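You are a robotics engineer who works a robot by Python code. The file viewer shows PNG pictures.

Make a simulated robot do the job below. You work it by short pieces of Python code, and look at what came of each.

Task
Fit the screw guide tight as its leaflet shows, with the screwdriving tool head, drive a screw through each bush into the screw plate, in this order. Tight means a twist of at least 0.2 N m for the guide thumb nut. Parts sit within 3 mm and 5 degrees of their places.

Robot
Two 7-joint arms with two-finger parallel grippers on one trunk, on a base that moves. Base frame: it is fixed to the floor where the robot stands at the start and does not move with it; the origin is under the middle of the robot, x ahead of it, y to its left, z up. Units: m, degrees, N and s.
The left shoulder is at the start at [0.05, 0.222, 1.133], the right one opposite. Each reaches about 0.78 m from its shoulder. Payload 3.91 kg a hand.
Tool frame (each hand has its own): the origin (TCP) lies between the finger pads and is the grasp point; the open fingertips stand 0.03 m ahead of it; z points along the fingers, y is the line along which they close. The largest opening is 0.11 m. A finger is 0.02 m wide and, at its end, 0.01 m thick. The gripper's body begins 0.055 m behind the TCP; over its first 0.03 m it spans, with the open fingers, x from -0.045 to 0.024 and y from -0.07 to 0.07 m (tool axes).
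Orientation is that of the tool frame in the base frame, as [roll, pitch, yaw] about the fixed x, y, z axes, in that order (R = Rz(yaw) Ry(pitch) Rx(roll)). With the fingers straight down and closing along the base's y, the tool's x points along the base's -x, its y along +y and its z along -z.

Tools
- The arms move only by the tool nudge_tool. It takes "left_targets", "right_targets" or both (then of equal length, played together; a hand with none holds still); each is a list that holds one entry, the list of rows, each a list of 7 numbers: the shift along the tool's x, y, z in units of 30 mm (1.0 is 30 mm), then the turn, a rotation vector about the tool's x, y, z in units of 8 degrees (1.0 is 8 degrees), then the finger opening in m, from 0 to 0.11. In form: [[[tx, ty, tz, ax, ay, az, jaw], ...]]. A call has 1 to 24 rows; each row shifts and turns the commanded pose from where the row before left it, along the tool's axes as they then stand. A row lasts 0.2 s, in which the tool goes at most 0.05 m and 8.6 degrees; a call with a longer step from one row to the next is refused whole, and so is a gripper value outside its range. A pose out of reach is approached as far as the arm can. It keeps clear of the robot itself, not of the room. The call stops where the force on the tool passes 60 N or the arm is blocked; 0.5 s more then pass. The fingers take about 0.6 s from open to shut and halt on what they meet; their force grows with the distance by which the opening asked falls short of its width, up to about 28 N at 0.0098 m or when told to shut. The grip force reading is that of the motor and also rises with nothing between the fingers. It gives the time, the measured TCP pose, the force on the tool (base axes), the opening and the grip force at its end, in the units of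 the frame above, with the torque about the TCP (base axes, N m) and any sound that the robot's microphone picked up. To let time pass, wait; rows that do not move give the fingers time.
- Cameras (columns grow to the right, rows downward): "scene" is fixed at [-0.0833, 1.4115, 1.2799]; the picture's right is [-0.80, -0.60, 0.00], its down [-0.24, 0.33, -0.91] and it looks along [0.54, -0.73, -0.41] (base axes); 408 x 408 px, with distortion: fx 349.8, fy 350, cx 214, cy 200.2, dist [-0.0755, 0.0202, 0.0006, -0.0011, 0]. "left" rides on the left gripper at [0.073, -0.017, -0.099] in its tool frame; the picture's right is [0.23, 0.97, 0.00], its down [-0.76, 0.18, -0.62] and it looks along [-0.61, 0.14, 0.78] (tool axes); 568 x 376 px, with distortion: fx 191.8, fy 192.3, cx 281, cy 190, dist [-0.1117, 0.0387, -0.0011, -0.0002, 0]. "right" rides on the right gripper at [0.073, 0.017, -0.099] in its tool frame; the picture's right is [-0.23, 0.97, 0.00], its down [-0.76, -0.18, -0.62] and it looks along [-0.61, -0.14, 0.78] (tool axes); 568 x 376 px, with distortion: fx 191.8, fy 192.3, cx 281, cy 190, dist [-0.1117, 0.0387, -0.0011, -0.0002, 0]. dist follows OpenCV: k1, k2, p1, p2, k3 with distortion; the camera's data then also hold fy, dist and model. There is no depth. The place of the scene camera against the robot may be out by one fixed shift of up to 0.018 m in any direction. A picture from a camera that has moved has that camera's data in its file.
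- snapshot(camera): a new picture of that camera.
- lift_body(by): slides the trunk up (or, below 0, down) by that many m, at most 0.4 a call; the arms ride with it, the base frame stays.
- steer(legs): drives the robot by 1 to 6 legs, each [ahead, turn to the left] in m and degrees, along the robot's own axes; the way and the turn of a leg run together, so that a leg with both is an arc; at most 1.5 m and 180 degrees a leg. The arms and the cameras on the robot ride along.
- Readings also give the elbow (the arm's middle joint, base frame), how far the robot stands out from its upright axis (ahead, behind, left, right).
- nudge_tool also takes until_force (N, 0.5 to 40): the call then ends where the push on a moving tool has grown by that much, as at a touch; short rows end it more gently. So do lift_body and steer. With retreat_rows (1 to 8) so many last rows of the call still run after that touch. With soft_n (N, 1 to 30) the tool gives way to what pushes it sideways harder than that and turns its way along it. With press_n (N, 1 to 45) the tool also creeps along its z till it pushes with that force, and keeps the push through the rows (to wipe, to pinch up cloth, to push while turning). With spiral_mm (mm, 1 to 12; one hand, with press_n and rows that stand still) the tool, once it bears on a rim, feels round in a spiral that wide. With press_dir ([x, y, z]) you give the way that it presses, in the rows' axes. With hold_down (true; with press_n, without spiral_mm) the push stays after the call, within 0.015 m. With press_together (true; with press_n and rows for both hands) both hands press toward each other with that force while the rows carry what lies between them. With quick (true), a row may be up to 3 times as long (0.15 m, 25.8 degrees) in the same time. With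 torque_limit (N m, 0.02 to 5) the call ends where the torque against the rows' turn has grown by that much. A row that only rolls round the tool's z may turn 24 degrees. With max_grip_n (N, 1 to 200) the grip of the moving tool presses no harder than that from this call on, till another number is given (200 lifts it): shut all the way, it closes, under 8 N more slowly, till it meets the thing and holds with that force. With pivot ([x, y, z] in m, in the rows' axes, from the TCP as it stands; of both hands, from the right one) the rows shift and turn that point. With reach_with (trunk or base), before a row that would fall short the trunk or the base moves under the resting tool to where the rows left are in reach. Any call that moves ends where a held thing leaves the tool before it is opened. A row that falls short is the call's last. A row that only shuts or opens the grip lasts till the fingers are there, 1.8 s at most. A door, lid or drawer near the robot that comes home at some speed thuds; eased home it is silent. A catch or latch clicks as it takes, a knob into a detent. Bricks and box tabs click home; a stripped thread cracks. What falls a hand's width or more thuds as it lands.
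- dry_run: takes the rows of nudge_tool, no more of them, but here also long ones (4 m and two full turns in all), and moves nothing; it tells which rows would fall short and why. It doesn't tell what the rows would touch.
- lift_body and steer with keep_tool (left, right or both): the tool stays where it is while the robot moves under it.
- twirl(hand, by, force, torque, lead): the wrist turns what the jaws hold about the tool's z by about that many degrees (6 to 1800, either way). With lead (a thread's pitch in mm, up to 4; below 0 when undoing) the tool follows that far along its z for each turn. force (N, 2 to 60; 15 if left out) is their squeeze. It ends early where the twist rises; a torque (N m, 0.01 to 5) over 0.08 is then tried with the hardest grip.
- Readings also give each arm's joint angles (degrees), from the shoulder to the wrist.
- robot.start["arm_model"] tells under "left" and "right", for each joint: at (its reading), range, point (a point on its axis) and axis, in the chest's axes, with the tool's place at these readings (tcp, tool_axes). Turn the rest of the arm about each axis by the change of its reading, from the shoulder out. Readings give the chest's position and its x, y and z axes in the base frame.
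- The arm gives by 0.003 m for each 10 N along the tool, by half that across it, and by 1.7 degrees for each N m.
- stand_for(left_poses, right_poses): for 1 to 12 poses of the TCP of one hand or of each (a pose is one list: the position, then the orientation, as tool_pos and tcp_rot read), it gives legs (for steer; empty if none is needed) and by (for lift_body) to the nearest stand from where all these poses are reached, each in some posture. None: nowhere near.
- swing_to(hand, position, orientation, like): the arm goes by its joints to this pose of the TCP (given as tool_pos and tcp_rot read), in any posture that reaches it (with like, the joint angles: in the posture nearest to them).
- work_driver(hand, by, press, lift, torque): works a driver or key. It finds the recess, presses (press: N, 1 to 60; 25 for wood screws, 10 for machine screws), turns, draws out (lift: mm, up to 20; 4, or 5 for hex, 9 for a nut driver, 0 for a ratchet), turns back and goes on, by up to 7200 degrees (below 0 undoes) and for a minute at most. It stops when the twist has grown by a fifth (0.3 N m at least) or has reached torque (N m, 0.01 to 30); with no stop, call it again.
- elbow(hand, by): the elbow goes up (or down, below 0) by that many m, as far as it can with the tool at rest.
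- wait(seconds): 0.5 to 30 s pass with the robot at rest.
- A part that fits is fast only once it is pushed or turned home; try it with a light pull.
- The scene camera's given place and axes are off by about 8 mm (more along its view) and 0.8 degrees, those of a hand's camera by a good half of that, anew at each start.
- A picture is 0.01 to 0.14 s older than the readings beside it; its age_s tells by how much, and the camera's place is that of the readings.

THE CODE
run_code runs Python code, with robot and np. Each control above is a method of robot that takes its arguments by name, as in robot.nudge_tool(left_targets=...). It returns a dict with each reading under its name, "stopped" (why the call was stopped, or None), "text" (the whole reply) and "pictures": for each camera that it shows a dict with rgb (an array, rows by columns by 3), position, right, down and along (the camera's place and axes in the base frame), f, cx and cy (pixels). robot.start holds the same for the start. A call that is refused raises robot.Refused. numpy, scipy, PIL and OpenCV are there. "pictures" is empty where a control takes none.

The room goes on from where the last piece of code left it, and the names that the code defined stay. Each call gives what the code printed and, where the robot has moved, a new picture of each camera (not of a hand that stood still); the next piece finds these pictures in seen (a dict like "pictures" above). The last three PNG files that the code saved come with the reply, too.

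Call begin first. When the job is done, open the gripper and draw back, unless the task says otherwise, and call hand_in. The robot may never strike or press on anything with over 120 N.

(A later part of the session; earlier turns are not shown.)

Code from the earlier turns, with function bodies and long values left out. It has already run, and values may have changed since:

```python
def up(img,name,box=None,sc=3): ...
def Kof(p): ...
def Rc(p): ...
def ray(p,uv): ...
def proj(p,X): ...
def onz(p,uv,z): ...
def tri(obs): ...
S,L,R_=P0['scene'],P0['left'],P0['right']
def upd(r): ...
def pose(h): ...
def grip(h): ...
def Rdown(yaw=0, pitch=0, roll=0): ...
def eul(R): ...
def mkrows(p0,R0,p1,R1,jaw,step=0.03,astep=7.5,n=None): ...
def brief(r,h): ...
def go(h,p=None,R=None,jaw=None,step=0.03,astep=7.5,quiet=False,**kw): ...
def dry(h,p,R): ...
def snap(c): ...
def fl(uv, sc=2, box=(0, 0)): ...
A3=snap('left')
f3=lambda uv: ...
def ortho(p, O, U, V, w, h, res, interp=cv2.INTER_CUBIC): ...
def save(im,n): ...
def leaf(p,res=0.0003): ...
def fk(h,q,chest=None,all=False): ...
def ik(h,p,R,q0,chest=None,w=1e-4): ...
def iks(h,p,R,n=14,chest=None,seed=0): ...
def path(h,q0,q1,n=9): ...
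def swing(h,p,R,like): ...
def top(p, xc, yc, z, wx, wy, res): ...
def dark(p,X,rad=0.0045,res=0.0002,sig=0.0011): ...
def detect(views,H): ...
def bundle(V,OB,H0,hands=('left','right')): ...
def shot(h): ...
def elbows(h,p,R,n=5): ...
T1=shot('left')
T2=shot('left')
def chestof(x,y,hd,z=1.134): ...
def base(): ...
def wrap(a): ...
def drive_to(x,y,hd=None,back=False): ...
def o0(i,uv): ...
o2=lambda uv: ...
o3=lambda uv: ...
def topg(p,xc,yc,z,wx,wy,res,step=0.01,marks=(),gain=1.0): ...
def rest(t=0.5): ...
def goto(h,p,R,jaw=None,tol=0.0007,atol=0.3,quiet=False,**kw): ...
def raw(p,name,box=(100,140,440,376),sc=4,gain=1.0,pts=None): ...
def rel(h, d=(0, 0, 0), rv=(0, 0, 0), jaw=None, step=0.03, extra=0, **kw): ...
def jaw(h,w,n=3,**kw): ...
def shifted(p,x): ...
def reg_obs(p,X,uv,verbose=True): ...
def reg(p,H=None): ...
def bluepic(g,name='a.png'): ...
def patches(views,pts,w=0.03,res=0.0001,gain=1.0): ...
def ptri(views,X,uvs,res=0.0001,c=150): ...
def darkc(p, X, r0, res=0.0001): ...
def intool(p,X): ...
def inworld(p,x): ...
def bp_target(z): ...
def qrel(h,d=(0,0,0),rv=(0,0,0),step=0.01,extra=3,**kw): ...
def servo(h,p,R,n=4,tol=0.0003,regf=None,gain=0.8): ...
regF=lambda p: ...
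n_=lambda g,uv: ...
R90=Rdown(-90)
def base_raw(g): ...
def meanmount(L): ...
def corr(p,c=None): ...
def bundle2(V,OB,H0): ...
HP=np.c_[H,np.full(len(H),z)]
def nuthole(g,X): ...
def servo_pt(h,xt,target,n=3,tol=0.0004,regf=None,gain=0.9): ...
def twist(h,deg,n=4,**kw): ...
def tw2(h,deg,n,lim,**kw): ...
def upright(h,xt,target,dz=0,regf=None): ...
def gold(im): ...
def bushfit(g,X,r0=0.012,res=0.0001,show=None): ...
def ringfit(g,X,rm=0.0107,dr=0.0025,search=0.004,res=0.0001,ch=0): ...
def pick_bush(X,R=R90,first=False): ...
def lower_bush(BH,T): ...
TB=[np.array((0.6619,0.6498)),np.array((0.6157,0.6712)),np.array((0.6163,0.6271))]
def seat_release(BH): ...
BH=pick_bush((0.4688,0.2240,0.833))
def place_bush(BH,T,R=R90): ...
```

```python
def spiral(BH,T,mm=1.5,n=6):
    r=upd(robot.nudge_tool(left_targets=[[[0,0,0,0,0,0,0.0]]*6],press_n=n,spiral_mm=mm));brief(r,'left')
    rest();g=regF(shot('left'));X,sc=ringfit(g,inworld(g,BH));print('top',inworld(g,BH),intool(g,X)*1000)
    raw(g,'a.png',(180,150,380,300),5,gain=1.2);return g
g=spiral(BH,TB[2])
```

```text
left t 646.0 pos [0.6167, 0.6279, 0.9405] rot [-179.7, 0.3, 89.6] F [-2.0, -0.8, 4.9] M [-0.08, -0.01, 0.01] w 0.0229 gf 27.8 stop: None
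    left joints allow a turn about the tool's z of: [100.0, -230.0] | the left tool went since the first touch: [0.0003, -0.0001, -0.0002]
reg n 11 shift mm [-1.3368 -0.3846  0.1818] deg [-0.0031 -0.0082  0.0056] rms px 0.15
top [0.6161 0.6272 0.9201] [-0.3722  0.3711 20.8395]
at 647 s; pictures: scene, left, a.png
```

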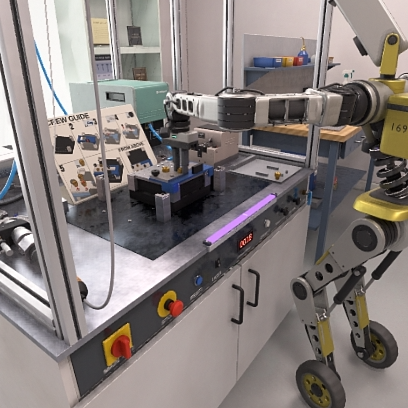

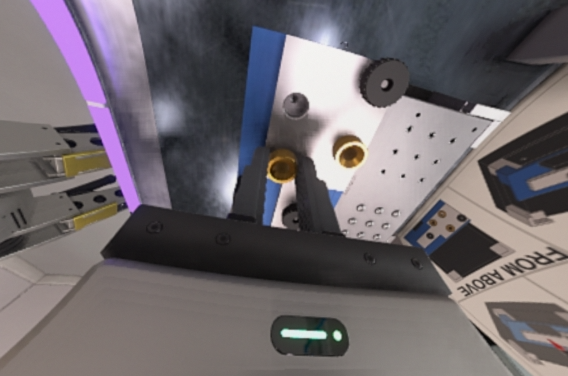

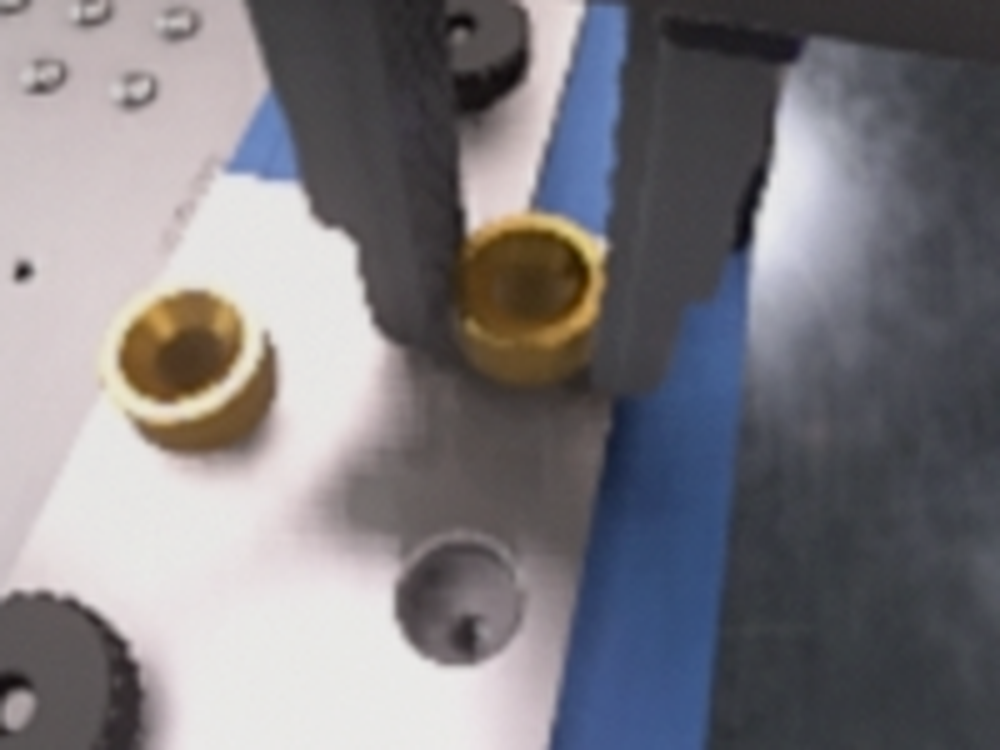

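```python
qrel('left',(0,0,0.001),extra=1);jaw('left',0.034,3);qrel('left',(0,0,0.045),step=0.01,extra=0)
r=go('left',(0.47,0.29,0.97),R90,jaw=0.038,quiet=True)
r=go('left',(0.458,0.2535,0.878),R90,quiet=True,step=0.02);rest()
BH=pick_bush((0.458,0.2535,0.833))
g=place_bush(BH,TB[1])
```

```text
left t 648.4 pos [0.6166, 0.628, 0.9405] rot [-179.8, 0.3, 89.8] F [0.6, 1.1, 0.2] M [0.01, 0.03, -0.03] w 0.0338 gf 0.1 stop: None
    left joints allow a turn about the tool's z of: [100.0, -230.0]
bush [0.4575 0.2539 0.833 ] 1.81
[-0.3452 -1.3458 33.8879] 1.92
[ 0.2162 -0.487  19.6068] 1.92
left t 659.2 pos [0.458, 0.2555, 0.8523] rot [-179.8, 0.4, 89.9] F [0.4, 0.0, 0.3] M [0.01, 0.03, 0.0] w 0.0229 gf 28.0 stop: None
    left joints allow a turn about the tool's z of: [180.0, -160.0]
held [ 0.1126  0.1166 19.5027]
lifted [ 0.0126  0.1166 19.5034] [-0.1, 0.6, 0.0]
reg n 11 shift mm [-0.2105  0.435   0.1413] deg [ 0.0121 -0.0091 -0.0095] rms px 0.21
reg n 11 shift mm [-0.6551  0.0965  0.4792] deg [ 0.0054 -0.0226  0.0108] rms px 0.2
  err mm [0.0839 2.2657] z 0.9123
reg n 11 shift mm [-0.0696 -0.2664  0.1758] deg [-0.0044 -0.0087  0.0101] rms px 0.15
  err mm [-0.4153  1.1966] z 0.9133
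reg n 11 shift mm [ 0.0089 -0.8273  0.2943] deg [-0.0037 -0.016  -0.0037] rms px 0.17
  err mm [ 0.3821 -0.0378] z 0.9125
left t 675.1 pos [0.6166, 0.6722, 0.9421] rot [-179.6, -0.3, 90.1] F [-1.6, 1.9, -0.1] M [0.05, 0.06, 0.0] w 0.0229 gf 28.6 stop: stopped in row 14 (left hand): the force on the tool changed by as much as was asked; the commanded pose now lies on the row's line, as far along as the tool got
    left joints allow a turn about the tool's z of: [100.0, -240.0] | stopped in row 14 (left hand): the force on the tool changed by as much as was asked; the commanded pose now lies on the row's line, as far along as the tool got
reg n 11 shift mm [-0.657  -0.6161  0.4307] deg [-0.0011 -0.0272  0.0022] rms px 0.17
[0.6159 0.6713 0.9434] top [0.6159 0.6715 0.9239] off [-0.0384  0.5861]
at 676 s; pictures: scene, left, a.png
```

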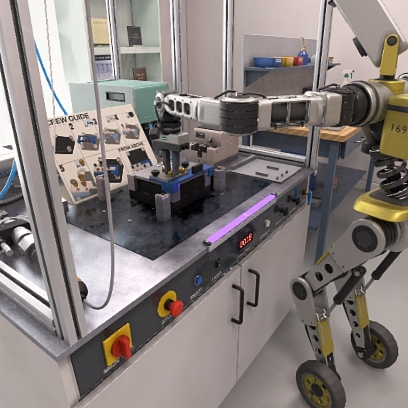

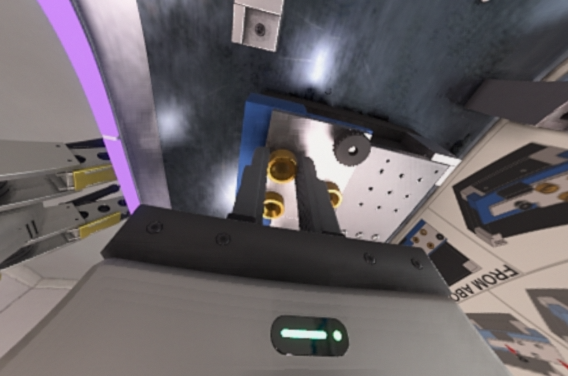

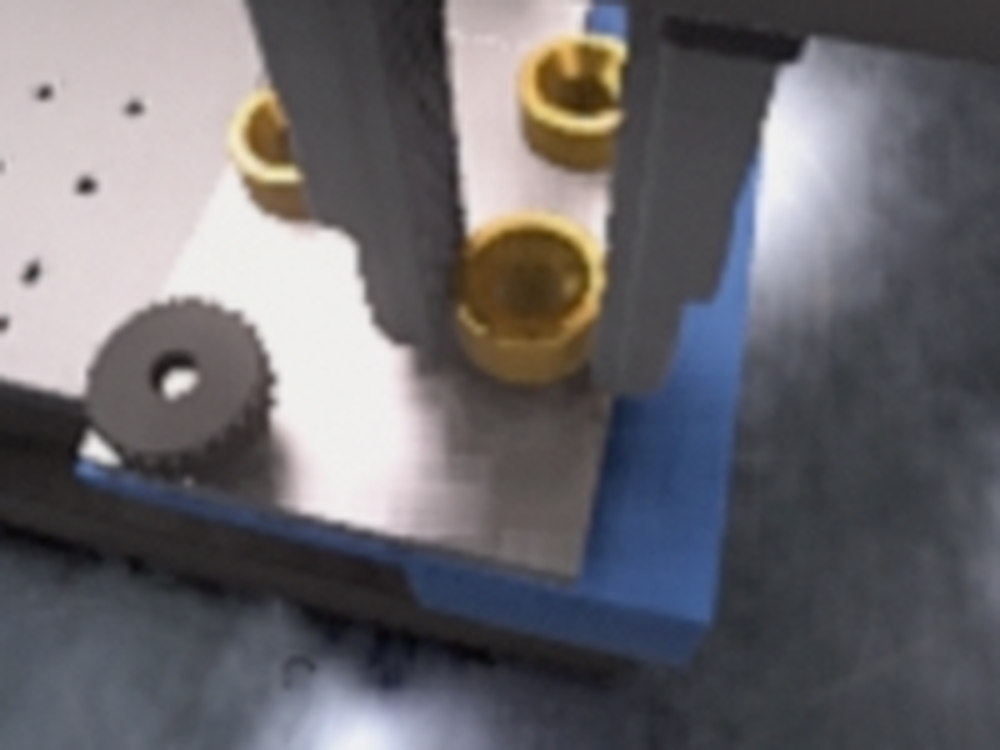

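```python
r=upd(robot.nudge_tool(left_targets=[[[0,0,0,0,0,0,0.0]]*9],press_n=9));brief(r,'left')
g=regF(shot('left'));X,sc=ringfit(g,inworld(g,BH));print('top',inworld(g,BH),intool(g,X)*1000)
qrel('left',(0,0,0.002),extra=1);jaw('left',0.034,3);qrel('left',(0,0,0.045),step=0.01,extra=0)
FV=[]
for p,R in [((0.645,0.60,0.99),R90),((0.67,0.64,0.985),Rdown(0)),((0.58,0.64,0.965),Rdown(0,20))]:
    go('left',p,R,jaw=0.11,quiet=True);rest();FV.append(regF(shot('left')))
for T in TB:
    ob=[]
    for g in FV:
        X,sc=ringfit(g,np.r_[T,0.9205]);ob.append((g,proj(g,X)));print(X,round(sc,2),end=' ')
    print('\n ->',tri(ob))
save(topg(FV[0],0.635,0.615,0.908,0.13,0.23,0.00018,marks=list(HP[[0,2,7]])),'a.png')
raw(FV[2],'b.png',(130,140,400,300),5)
```

```text
left t 677.5 pos [0.6156, 0.6728, 0.9408] rot [-179.6, -0.4, 90.2] F [-3.7, 5.4, 8.1] M [0.03, 0.07, 0.0] w 0.0229 gf 27.9 stop: None
    left joints allow a turn about the tool's z of: [100.0, -240.0]
reg n 11 shift mm [-0.3607 -1.2241  0.2271] deg [-0.0002 -0.0186 -0.0035] rms px 0.17
top [0.6157 0.6717 0.9215] [-0.0877  0.2162 19.5022]
left t 679.4 pos [0.6165, 0.6701, 0.9403] rot [-179.6, -0.4, 90.2] F [-0.6, -0.4, 0.7] M [-0.01, -0.03, 0.02] w 0.0341 gf 0.1 stop: None
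    left joints allow a turn about the tool's z of: [100.0, -240.0]
reg n 11 shift mm [ 0.0181 -0.4644  0.8912] deg [ 0.0054 -0.0235  0.0171] rms px 0.14
reg n 11 shift mm [0.0194 0.1627 0.0186] deg [-0.0039  0.0091 -0.0123] rms px 0.11
reg n 10 shift mm [-1.8269  0.5394 -0.3278] deg [-0.0333  0.0188  0.0763] rms px 0.28
[0.6625 0.6496 0.9205] 1.52 [0.6612 0.6495 0.9205] 0.45 [0.6604 0.6496 0.9205] 1.06 
 -> (array([0.6622, 0.6497, 0.9193]), [array([-0.5, -0.4]), array([-0.2,  0.6]), array([-0.1, -0.1])])
[0.6162 0.6708 0.9205] 0.77 [0.6156 0.6706 0.9205] 0.76 [0.6144 0.6705 0.9205] 1.05 
 -> (array([0.6159, 0.6709, 0.9193]), [array([-0.2, -0.3]), array([-0.2,  0.2]), array([-0.1, -0. ])])
[0.6199 0.6255 0.9205] 0.28 [0.6128 0.6226 0.9205] 0.51 [0.615  0.6272 0.9205] 1.05 
 -> (array([0.6166, 0.6249, 0.9185]), [array([-3.6, -0.8]), array([1.9, 5.9]), array([-2.3, -1.1])])
at 689 s; pictures: scene, left, a.png, b.png
```

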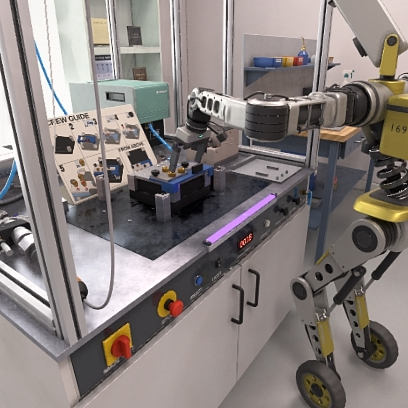

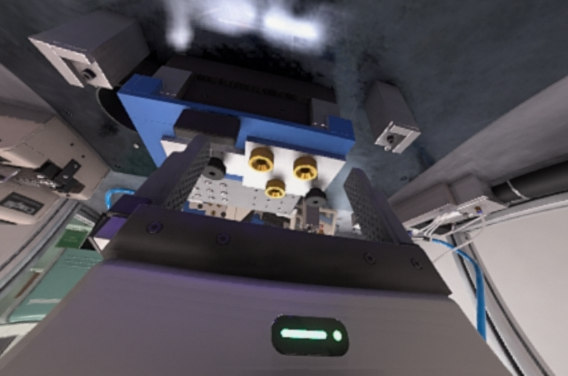

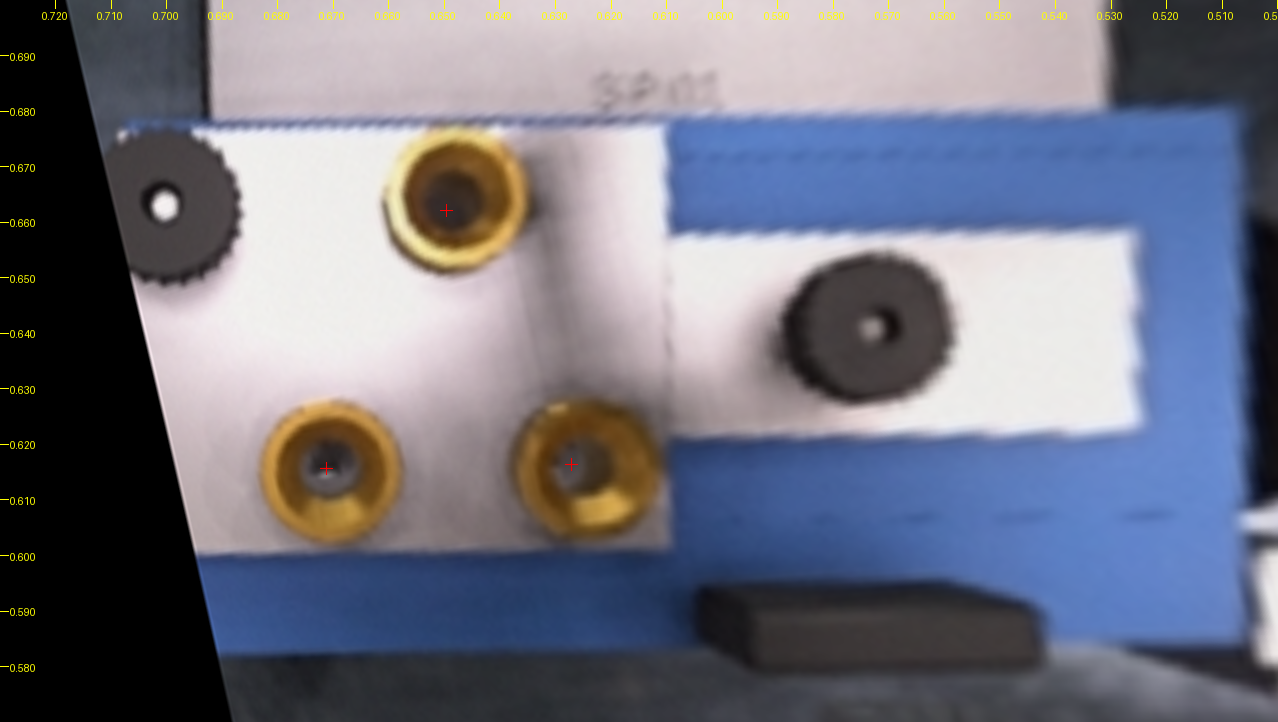

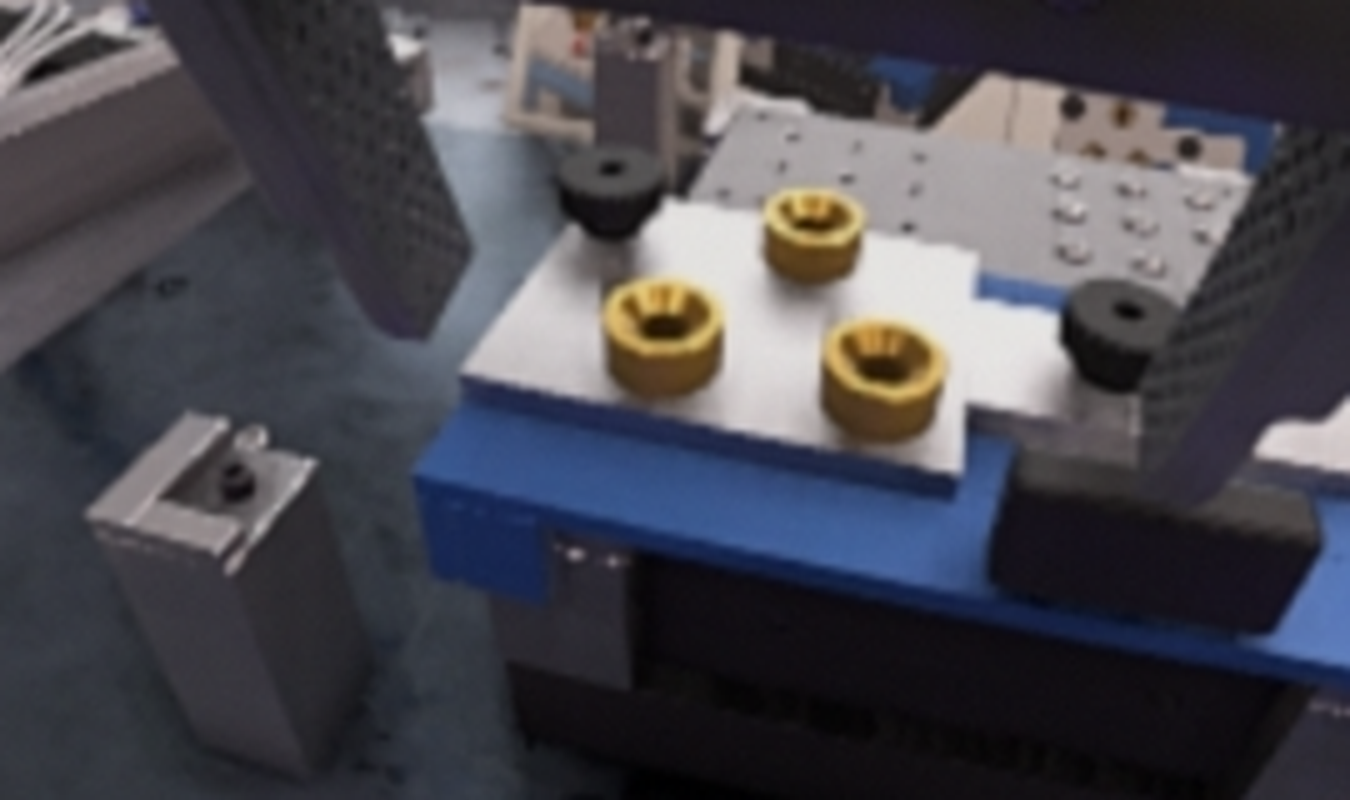

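```python
go('left',(0.52,0.50,1.08),Rdown(-18),quiet=True)
r=upd(robot.steer(legs=[[-0.45,0]]));print(r['robot x, y, heading'])
def body(x,y,z,yaw=0,pitch=0):
    bx,by,bh=base();c,s_=np.cos(np.radians(bh)),np.sin(np.radians(bh))
    return np.array((bx+c*x-s_*y,by+s_*x+c*y,z)),Rdown(bh+yaw,pitch)
r=go('left',*body(0.20,0.42,1.0,30));print(r['left_joint angles'],r['left_elbow'])
r=go('right',*body(0.40,-0.25,1.10,0));print(r['right_joint angles'],r['right_elbow'],r['stands out'])
r=drive_to(-0.20,0.85,18)
print(r['text'])
```

```text
[-0.3373, 0.4202, -18.7]
left t 695.7 pos [-0.013, 0.756, 1.0029] rot [-179.7, -0.1, -168.7] F [0.4, -0.7, 0.4] M [-0.03, 0.01, -0.02] w 0.1101 gf 0.1 stop: None
    left joints allow a turn about the tool's z of: [220.0, -120.0]
[90.6, 118.4, -74.6, 136.0, 101.5, -101.0, 48.9] [-0.249, 0.9114, 1.1321]
right t 698.2 pos [-0.0405, 0.0542, 1.1011] rot [-180.0, -0.4, 161.2] F [0.6, -0.1, -0.8] M [-0.01, 0.02, 0.01] w 0.1101 gf 0.1 stop: None
    right joints allow a turn about the tool's z of: [310.0, -40.0]
[111.3, 55.7, -85.3, 105.1, -71.6, 108.3, -127.0] [-0.2745, -0.0847, 1.1969] [0.448, 0.293, 0.554, 0.521]
[-0.1795, 0.8597, 15.6] None
t: 707.3
left_tool_pos: [-0.1038, 1.3143, 1.0026]
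left_tcp_rot: [-180.0, -0.1, -134.7]
left_force: [0.0, -1.1, -0.5]
left_moment: [0.04, 0.01, 0.01]
left_grip_width: 0.1101
left_gripper_force: 0.1
left_joint angles: [91.0, 118.2, -74.7, 136.0, 101.7, -101.6, 49.1]
left_elbow: [-0.3829, 1.3139, 1.132]
right_tool_pos: [0.2662, 0.7196, 1.1026]
right_tcp_rot: [179.8, 0.0, -164.8]
right_force: [-0.6, -0.3, -0.2]
right_moment: [-0.01, 0.01, -0.01]
right_grip_width: 0.1101
right_gripper_force: 0.0
right_joint angles: [111.2, 56.0, -85.0, 105.5, -71.7, 108.0, -126.9]
right_elbow: [0.1492, 0.4741, 1.1947]
trunk travel left (down, up): [-0.37, 0.112]
robot x, y, heading: [-0.1795, 0.8597, 15.6]
stands out: [0.446, 0.293, 0.554, 0.522]
chest position: [-0.1837, 0.8557, 1.1276]
chest axes: [[0.9648, 0.263, 0.0001], [-0.263, 0.9648, -0.0001], [-0.0001, 0.0001, 1.0]]
at 707 s; pictures: scene, right, left
```

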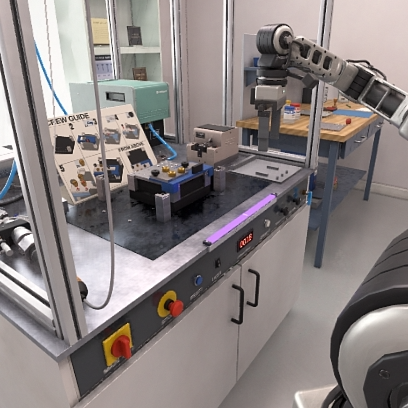

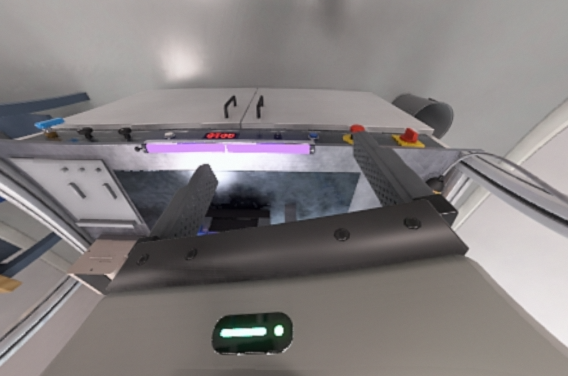

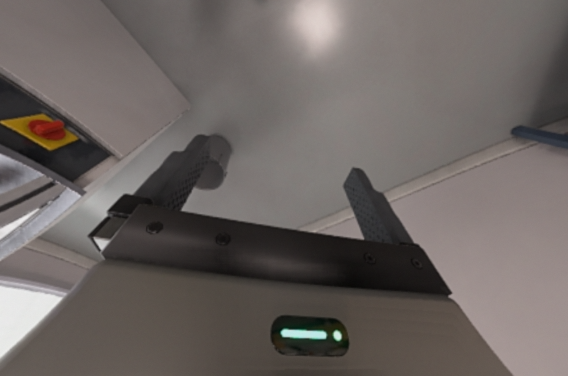

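```python
PV=[]
for y in (0.72,0.50):
    r=go('right',(0.25,y,0.88),Rdown(0,35));rest();PV.append(shot('right'))
save(np.vstack([ortho(p,(0.392,y0,0.82),(0,-1,0),(0,0,-1),0.64,0.18,0.0004) for p,y0 in zip(PV,(1.10,0.72))]),'a.png')
```

```text
right t 709.4 pos [0.2501, 0.72, 0.8776] rot [179.7, 34.8, 179.9] F [0.3, 0.9, -0.6] M [0.0, -0.04, -0.04] w 0.1101 gf 0.1 stop: None
    right joints allow a turn about the tool's z of: [290.0, -110.0]
right t 711.8 pos [0.2503, 0.5004, 0.882] rot [179.7, 35.2, 179.7] F [-0.3, -0.6, 0.4] M [0.0, -0.01, 0.0] w 0.1101 gf 0.0 stop: None
    right joints allow a turn about the tool's z of: [340.0, -50.0]
at 712 s; pictures: scene, right, a.png
```

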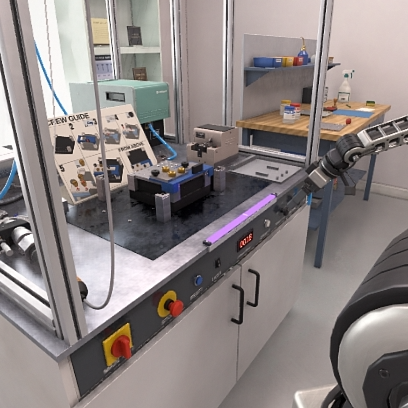

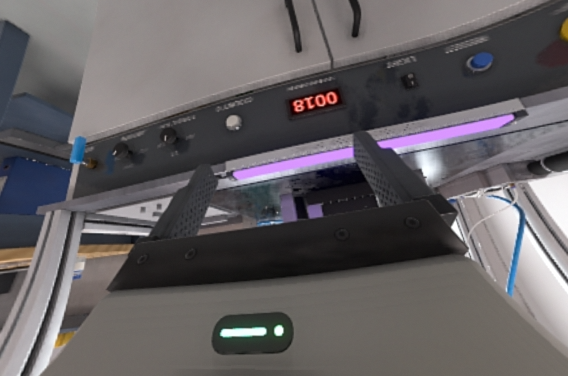

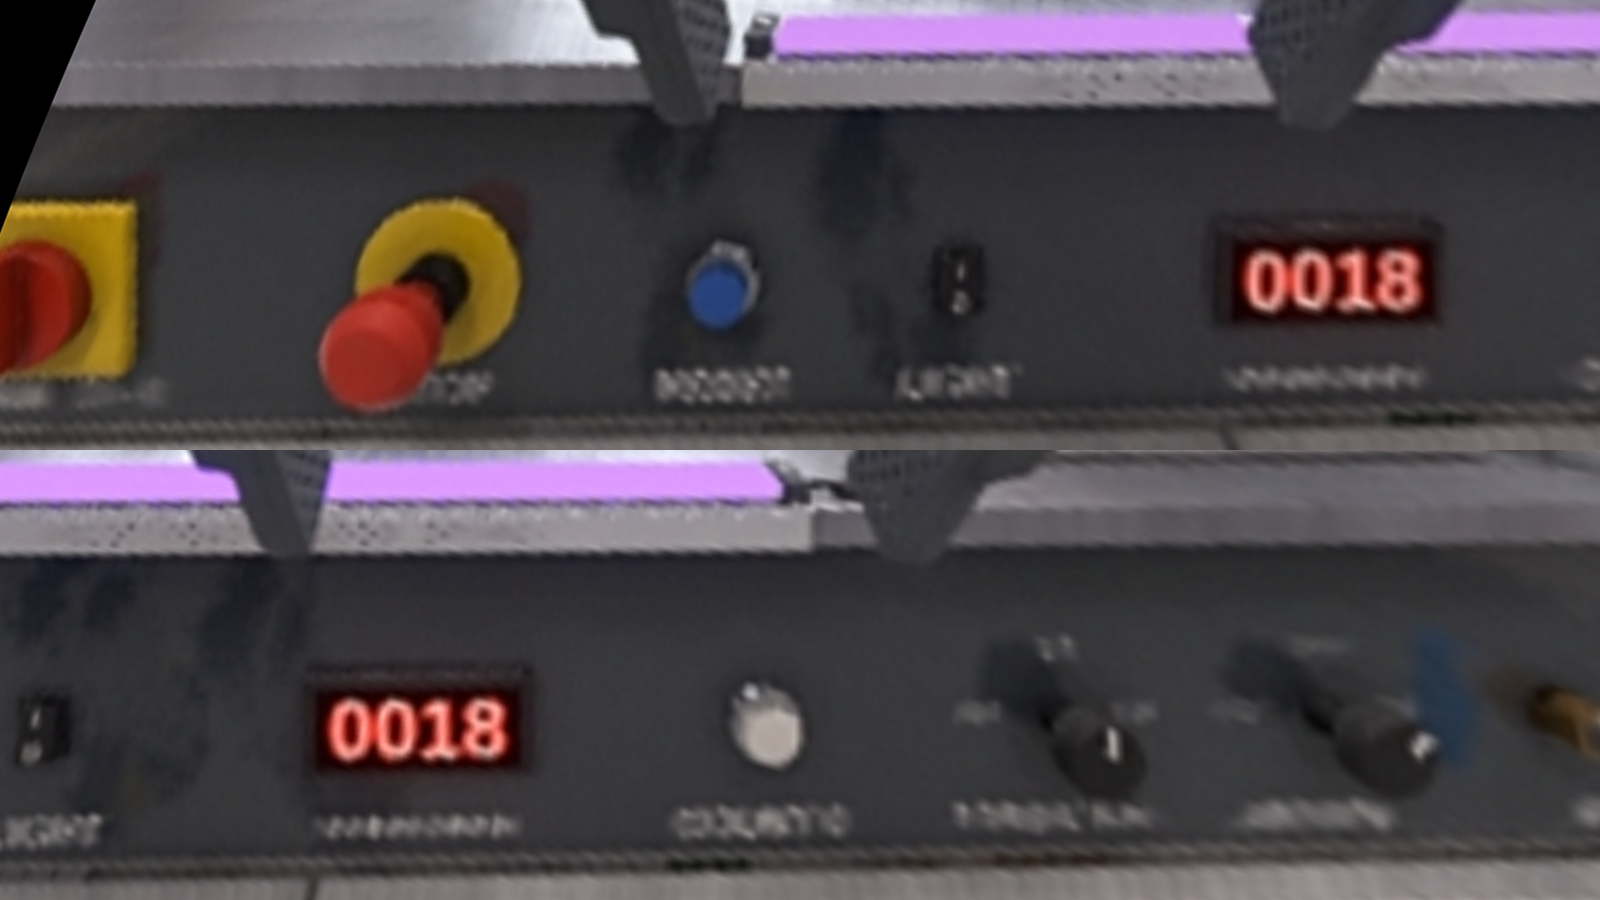

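```python
r=go('right',(0.22,0.66,1.0),Rdown(10,20),quiet=True)
r=go('right',(0.26,0.76,1.08),Rdown(15,10),quiet=True)
r=upd(robot.steer(legs=[[0.29,0]]));print(r['robot x, y, heading'],r['stopped'])
elbows('right',(0.80,1.0,1.02),Rdown(20,25))
```

```text
[0.0884, 0.9294, 14.8] None
[  97.   45.  -78.  102.  -93.   98. -124.] 0.0 elb [0.461 0.598 1.169] wr [0.554 0.86  1.249]
[  96.   35.  -81.   85.  -99.   91. -132.] 0.0 elb [0.48  0.648 1.166] wr [0.61  0.898 1.231]
[  95.   22.  -83.   63. -103.   83. -143.] 0.0 elb [0.492 0.712 1.162] wr [0.667 0.935 1.212]
[  94.   -2.  -82.   16. -102.   72. -167.] 0.0 elb [0.473 0.834 1.162] wr [0.725 0.973 1.192]
at 718 s; pictures: scene, right, left
```

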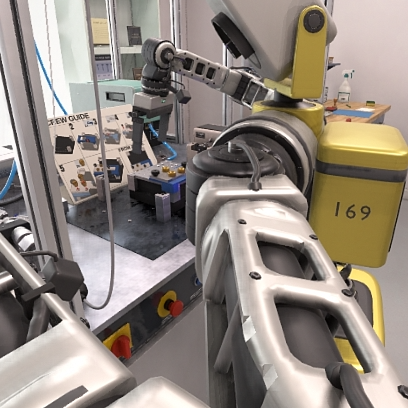

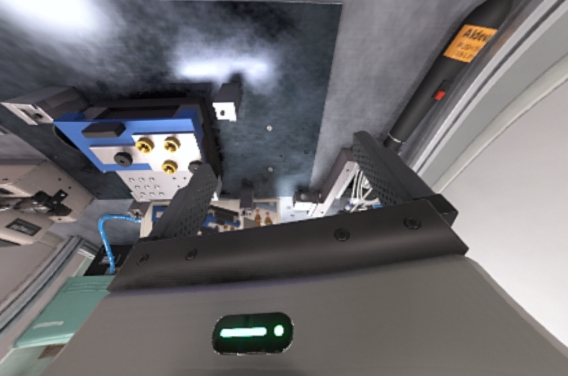

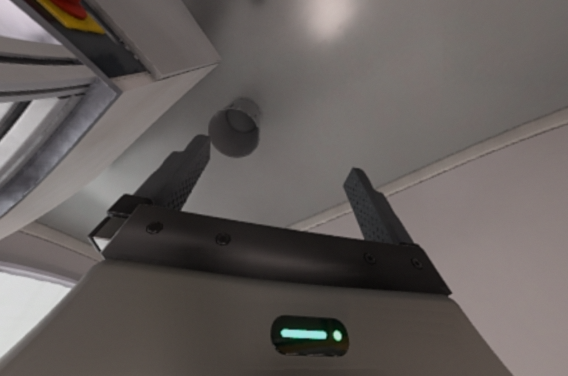

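```python
HV=[]
for p,yw,pt in [((0.72,0.93,0.98),50,15),((0.80,0.90,0.97),35,35)]:
    print(dry('right',p,Rdown(yw,pt)))
    r=go('right',p,Rdown(yw,pt));rest();print(r['right_joint angles'],r['right_elbow']);HV.append(shot('right'))
raw(HV[0],'a.png',(60,130,460,376),4,gain=1.2);raw(HV[1],'b.png',(60,130,460,376),4,gain=1.2)
```

```text
right hand would fall short: row 12 (row 12: joint 7 at its end (1 is at the shoulder); short by 0.02 m and 3.0 degrees; another posture of the arm reaches the last pose; with reach_with the robot looks for a place from which the rows are in reach)
right t 721.2 pos [0.705, 0.9197, 0.99] rot [179.8, 14.8, -133.6] F [-0.1, -0.8, 0.8] M [0.03, -0.01, 0.0] w 0.1101 gf 0.1 stop: None
    right hand out of reach, approached as far as the arm can: row 8 (row 8: joint 7 at its end (1 is at the shoulder); short by 0.021 m and 4.0 degrees) | right joints allow a turn about the tool's z of: [340.0, 0.0]
[93.6, 31.7, -90.2, 70.7, -89.5, 78.0, -172.2] [0.4854, 0.6617, 1.1587]
every row is in reach
right t 723.0 pos [0.7996, 0.8971, 0.9659] rot [-179.8, 34.8, -144.6] F [0.4, 0.7, 0.0] M [0.01, -0.03, -0.02] w 0.1101 gf 0.1 stop: None
    right joints allow a turn about the tool's z of: [350.0, 0.0]
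[87.8, 33.2, -88.1, 60.7, -97.1, 55.3, -171.2] [0.484, 0.6557, 1.1243]
at 723 s; pictures: scene, right, a.png, b.png
```

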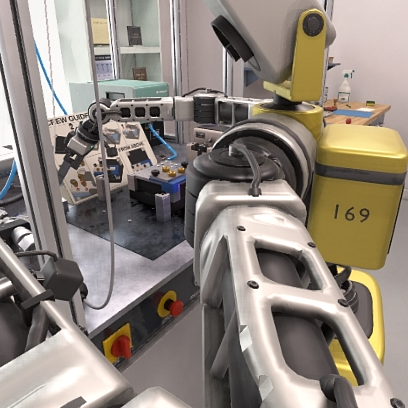

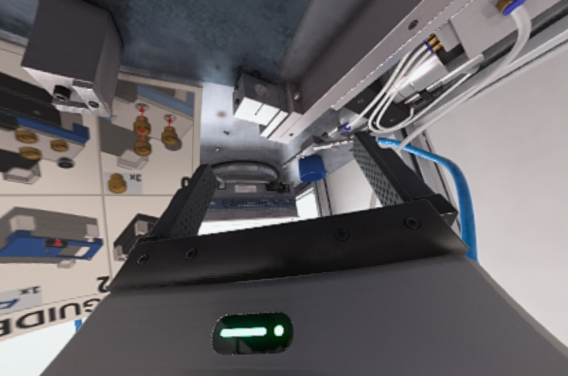

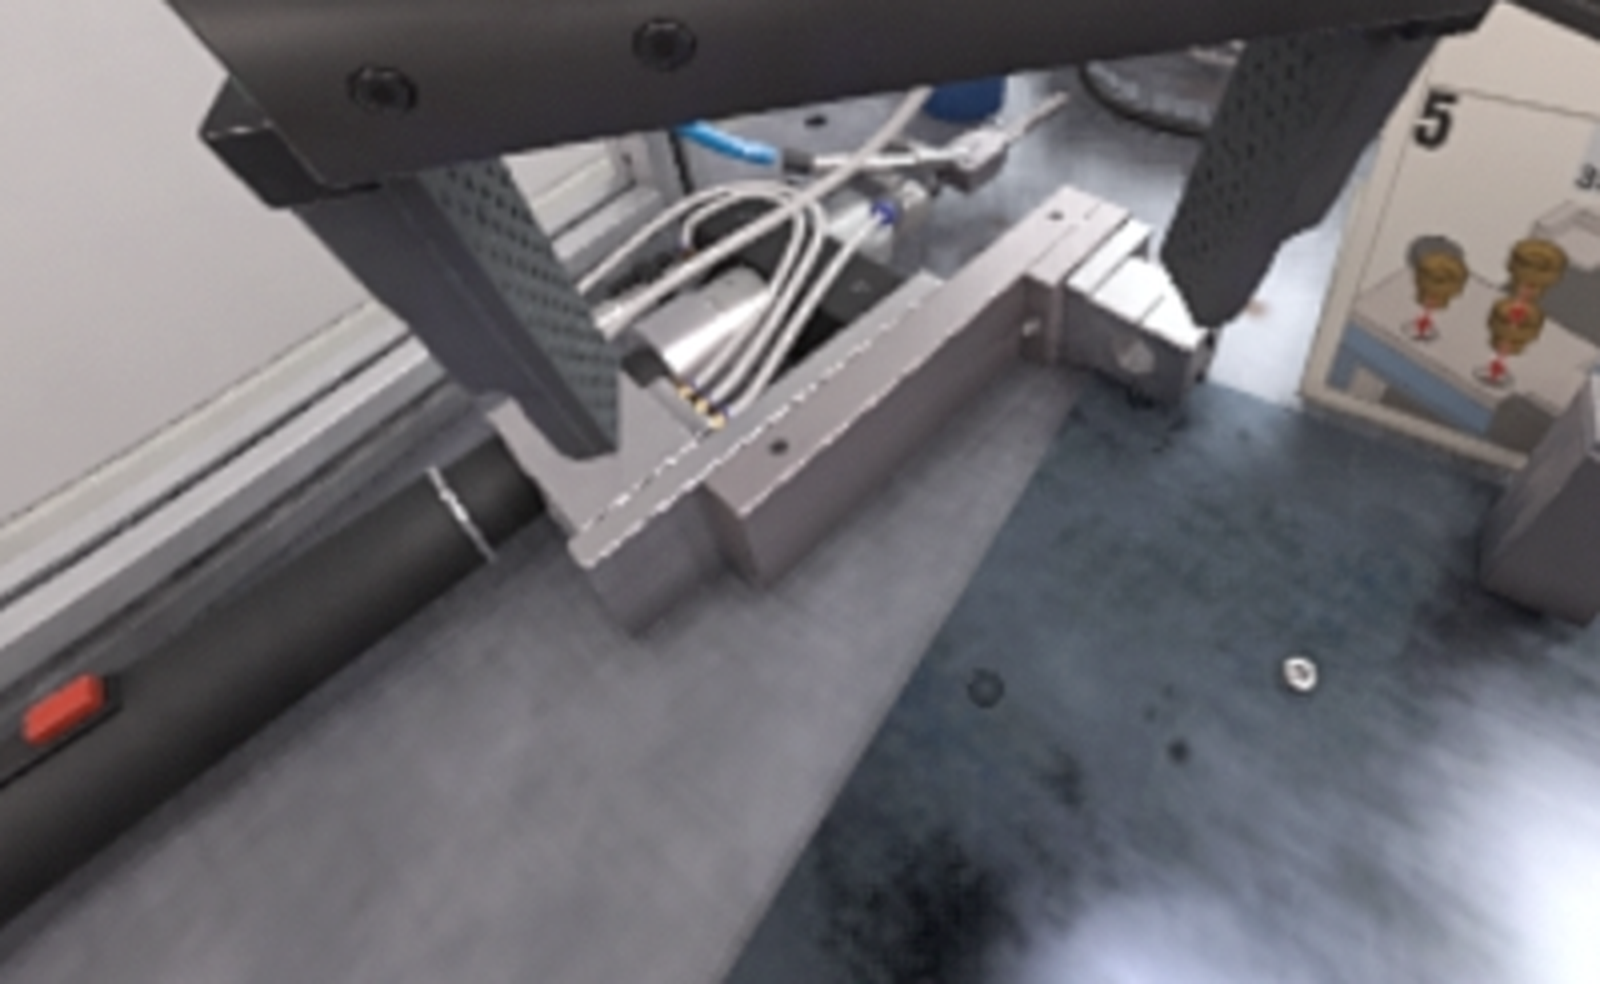

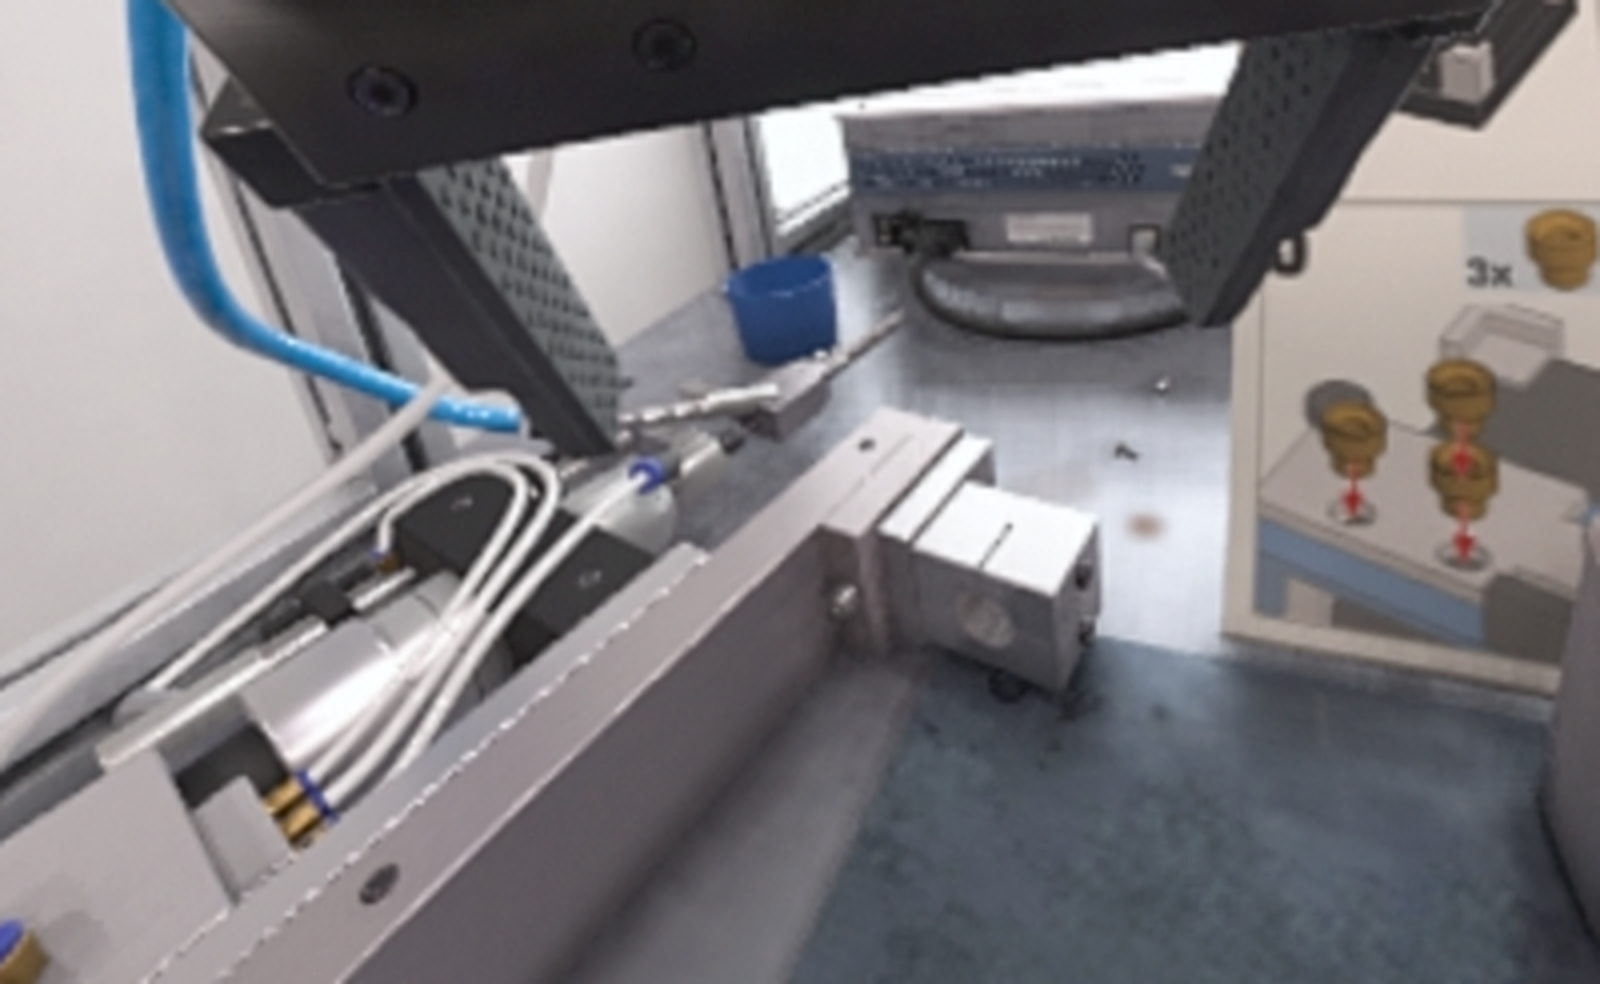

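```python
T1c,T2c=corr(T1),corr(T2)
t1=lambda uv:(T1c,np.array(fl(uv,4,(60,120))));t2=lambda uv:(T2c,np.array(fl(uv,4,(60,120))))
h0=lambda uv:(HV[0],np.array(fl(uv,4,(60,130))));h1=lambda uv:(HV[1],np.array(fl(uv,4,(60,130))))
F2={'bar hole near':[t1((765,654)),t2((1145,274)),h0((779,447)),h1((379,884))],
'bar hole far':[t1((916,380)),h0((1055,215)),h1((867,444))],
'bar near top right':[t1((757,727)),t2((1129,334)),h0((745,519))],
'bar near bottom':[t2((1107,390)),h0((762,588))],
'plate near top right':[t1((640,818)),t2((1021,374)),h0((590,566))],
'plate near bottom':[t1((660,852)),t2((1000,427)),h0((637,640))],
'plate far top':[t1((838,463)),h0((938,283)),h1((706,552))],
'clamp near left':[t1((448,697)),t2((842,248)),h0((487,412))],
'clamp far top':[t1((533,599)),t2((945,190))],
'tip':[t1((872,241)),h0((1063,97)),h1((900,316))],
'nose root':[t1((836,292)),h0((1003,135)),h1((830,366))],
'red':[t2((625,474)),h0((63,709))],
'cube':[t1((1050,480)),h0((1192,355)),h1((1056,597))],
'fit1':[t1((604,686)),t2((996,261)),h1((8,938))],
'fit2':[t1((766,400)),h0((885,213)),h1((648,472))],
'blue hose end':[t1((652,357)),h0((775,155))],
'black screw':[t1((641,428)),h1((462,502))],
}
HPt={}
for k,ob in F2.items():
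    X,e=tri(ob);HPt[k]=X;print(k,X,np.abs(np.array(e)).max())
r=go('right',(0.72,0.93,1.0),Rdown(20,15),quiet=True)
r=go('right',(0.66,1.03,1.0),Rdown(10,5));rest();print(r['right_joint angles'],r['right_elbow']);HV.append(shot('right'))
save(topg(HV[2],0.70,1.06,0.845,0.42,0.26,0.0003,gain=1.3),'a.png')
```

```text
bar hole near [0.7301 1.     0.8526] 0.3
bar hole far [0.8974 0.9736 0.8525] 0.3
bar near top right [0.7052 0.9949 0.8449] 0.3
bar near bottom [0.7019 0.9942 0.8054] 0.0
plate near top right [0.6638 1.0222 0.8496] 0.7
plate near bottom [0.6661 1.0257 0.7945] 1.1
plate far top [0.8349 0.9999 0.8478] 0.9
clamp near left [0.684  1.1196 0.8391] 0.9
clamp far top [0.7198 1.0927 0.8625] 1.9
tip [1.0618 1.0408 0.821 ] 0.3
nose root [0.9905 1.0482 0.8257] 0.7
red [0.5525 1.1143 0.8542] 0.3
cube [0.8549 0.8936 0.842 ] 1.1
fit1 [0.6988 1.053  0.8605] 5.0
fit2 [0.8637 1.049  0.849 ] 0.4
blue hose end [0.8625 1.1149 0.8633] 0.2
black screw [0.8227 1.102  0.8539] 0.1
right t 726.1 pos [0.659, 1.0284, 0.9994] rot [-180.0, 5.2, -170.1] F [-0.5, 0.3, -0.2] M [-0.01, -0.01, 0.03] w 0.1101 gf 0.0 stop: None
    right joints allow a turn about the tool's z of: [300.0, -40.0]
[96.5, 8.4, -90.6, 54.6, -88.9, 90.9, -128.7] [0.4881, 0.7834, 1.1646]
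at 727 s; pictures: scene, right, a.png
```

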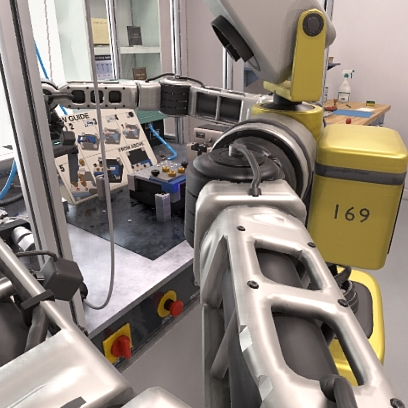

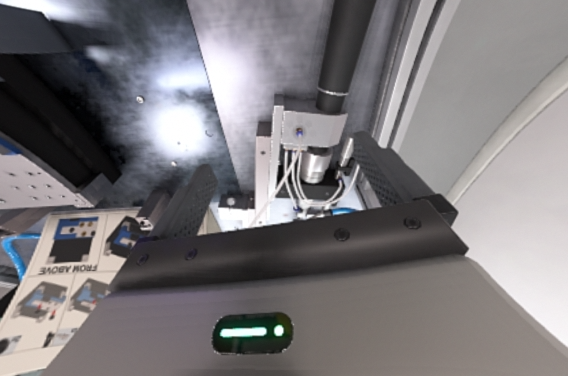

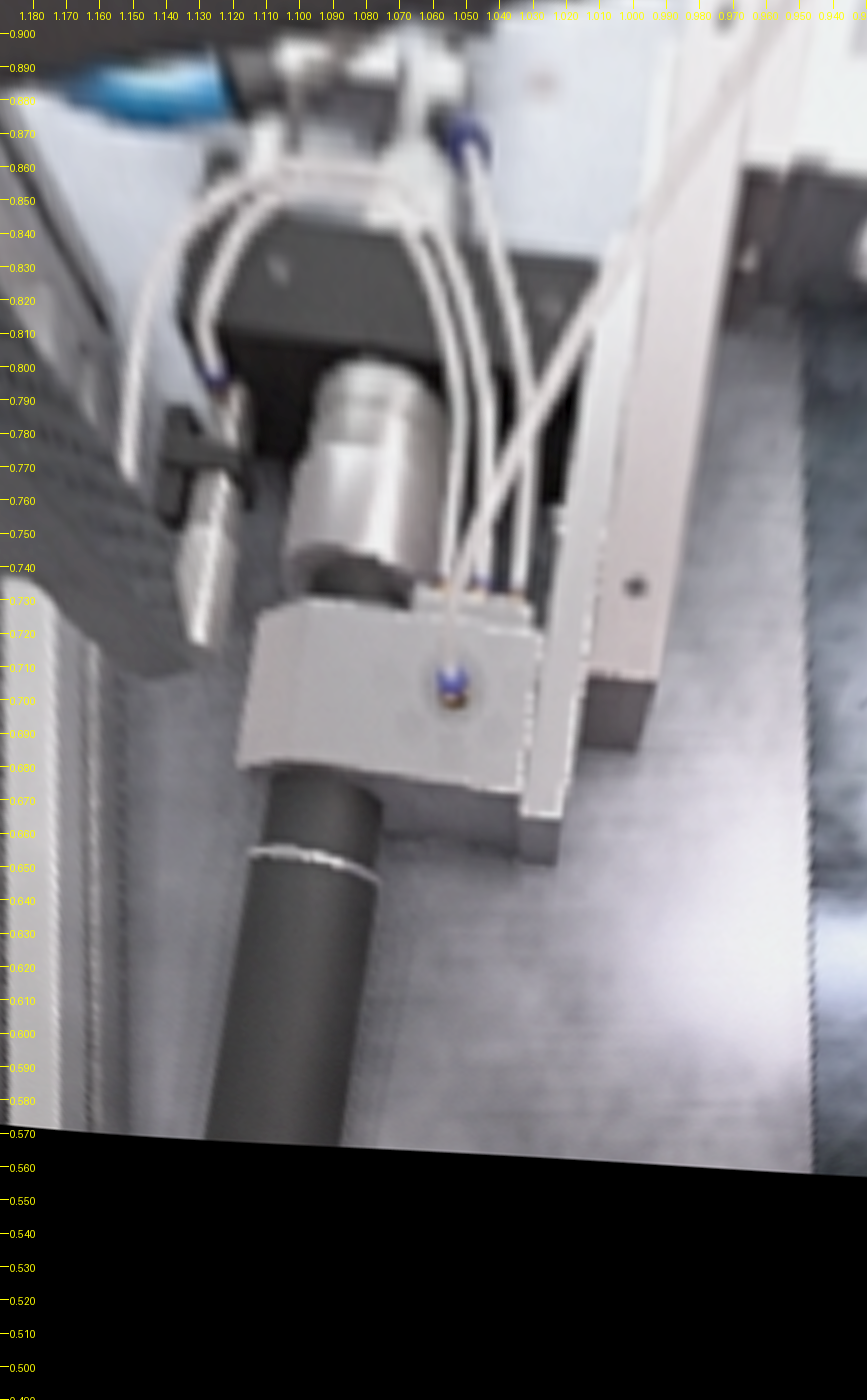

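```python
def curve_tri(pa,ua,pb,ub):
    ub=np.array(ub,float);t=np.linspace(0,len(ub)-1,200);U=np.c_[np.interp(t,np.arange(len(ub)),ub[:,0]),np.interp(t,np.arange(len(ub)),ub[:,1])]
    for u in ua:
        o,d=ray(pa,u);Xs=o+np.linspace(0.1,1.6,600)[:,None]*d;P=proj(pb,Xs);ok=((Xs-pb['position'])@pb['along'])>0.02
        D=np.linalg.norm(P[:,None]-U[None],axis=2).min(1);D[~ok]=1e9;i=D.argmin();print(Xs[i],round(D[i],1))
curve_tri(S,[(108,298),(112,260),(108,200),(101,130),(95,70),(88,10)],A3,[f3(u) for u in [(10,935),(80,870),(160,795),(250,690),(330,570),(425,400)]])
print('post',onz(T2c,fl((277,752),4,(60,120)),0.80),onz(T2c,fl((165,880),4,(60,120)),0.80))
h2=HV[2]
curve_tri(T1c,[fl(u,4,(60,120)) for u in [(640,590),(720,515),(820,440),(900,360),(970,255),(1025,145)]],HV[0],[fl(u,4,(60,130)) for u in [(560,360),(600,325),(700,262),(800,200),(870,150),(925,92)]])
```

```text
[0.4918 1.0463 0.7489] 235.9
[0.3785 1.0975 0.9263] 69.9
[0.355  1.1049 1.0535] 0.9
[0.3704 1.0904 1.1616] 0.4
[0.3789 1.0823 1.2486] 0.6
[0.3841 1.0789 1.3294] 0.4
post [0.4166 1.1728 0.8   ] [0.3804 1.1686 0.8   ]
[0.7131 1.0351 0.9145] 0.2
[0.742  1.0166 0.9257] 0.1
[0.7661 0.9867 0.9489] 0.2
[0.788  0.9642 0.9738] 6.0
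[0.8378 0.9486 0.9876] 46.4
[0.9397 0.9364 0.9853] 83.8
at 727 s; pictures: none, as the robot has not moved
```

```python
r=go('right',(0.56,0.82,1.08),Rdown(15,0),quiet=True)
r=upd(robot.steer(legs=[[-0.42,0]]));print(r['robot x, y, heading'])
r=go('right',*body(0.34,-0.30,1.08,0),quiet=True)
r=go('left',*body(0.47,0.12,1.10,0),quiet=True);print(r['left_joint angles'],r['left_elbow'],r['stands out'])
r=drive_to(0.0,0.71)
```

```text
[-0.326, 0.8205, 14.4]
[108.3, 28.1, -86.8, 84.7, 105.3, -103.1, 58.5] [-0.1143, 1.2315, 1.2203] [0.516, 0.293, 0.408, 0.564]
[0.0046, 0.7119, -18.5] None
at 741 s; pictures: scene, right, left
```

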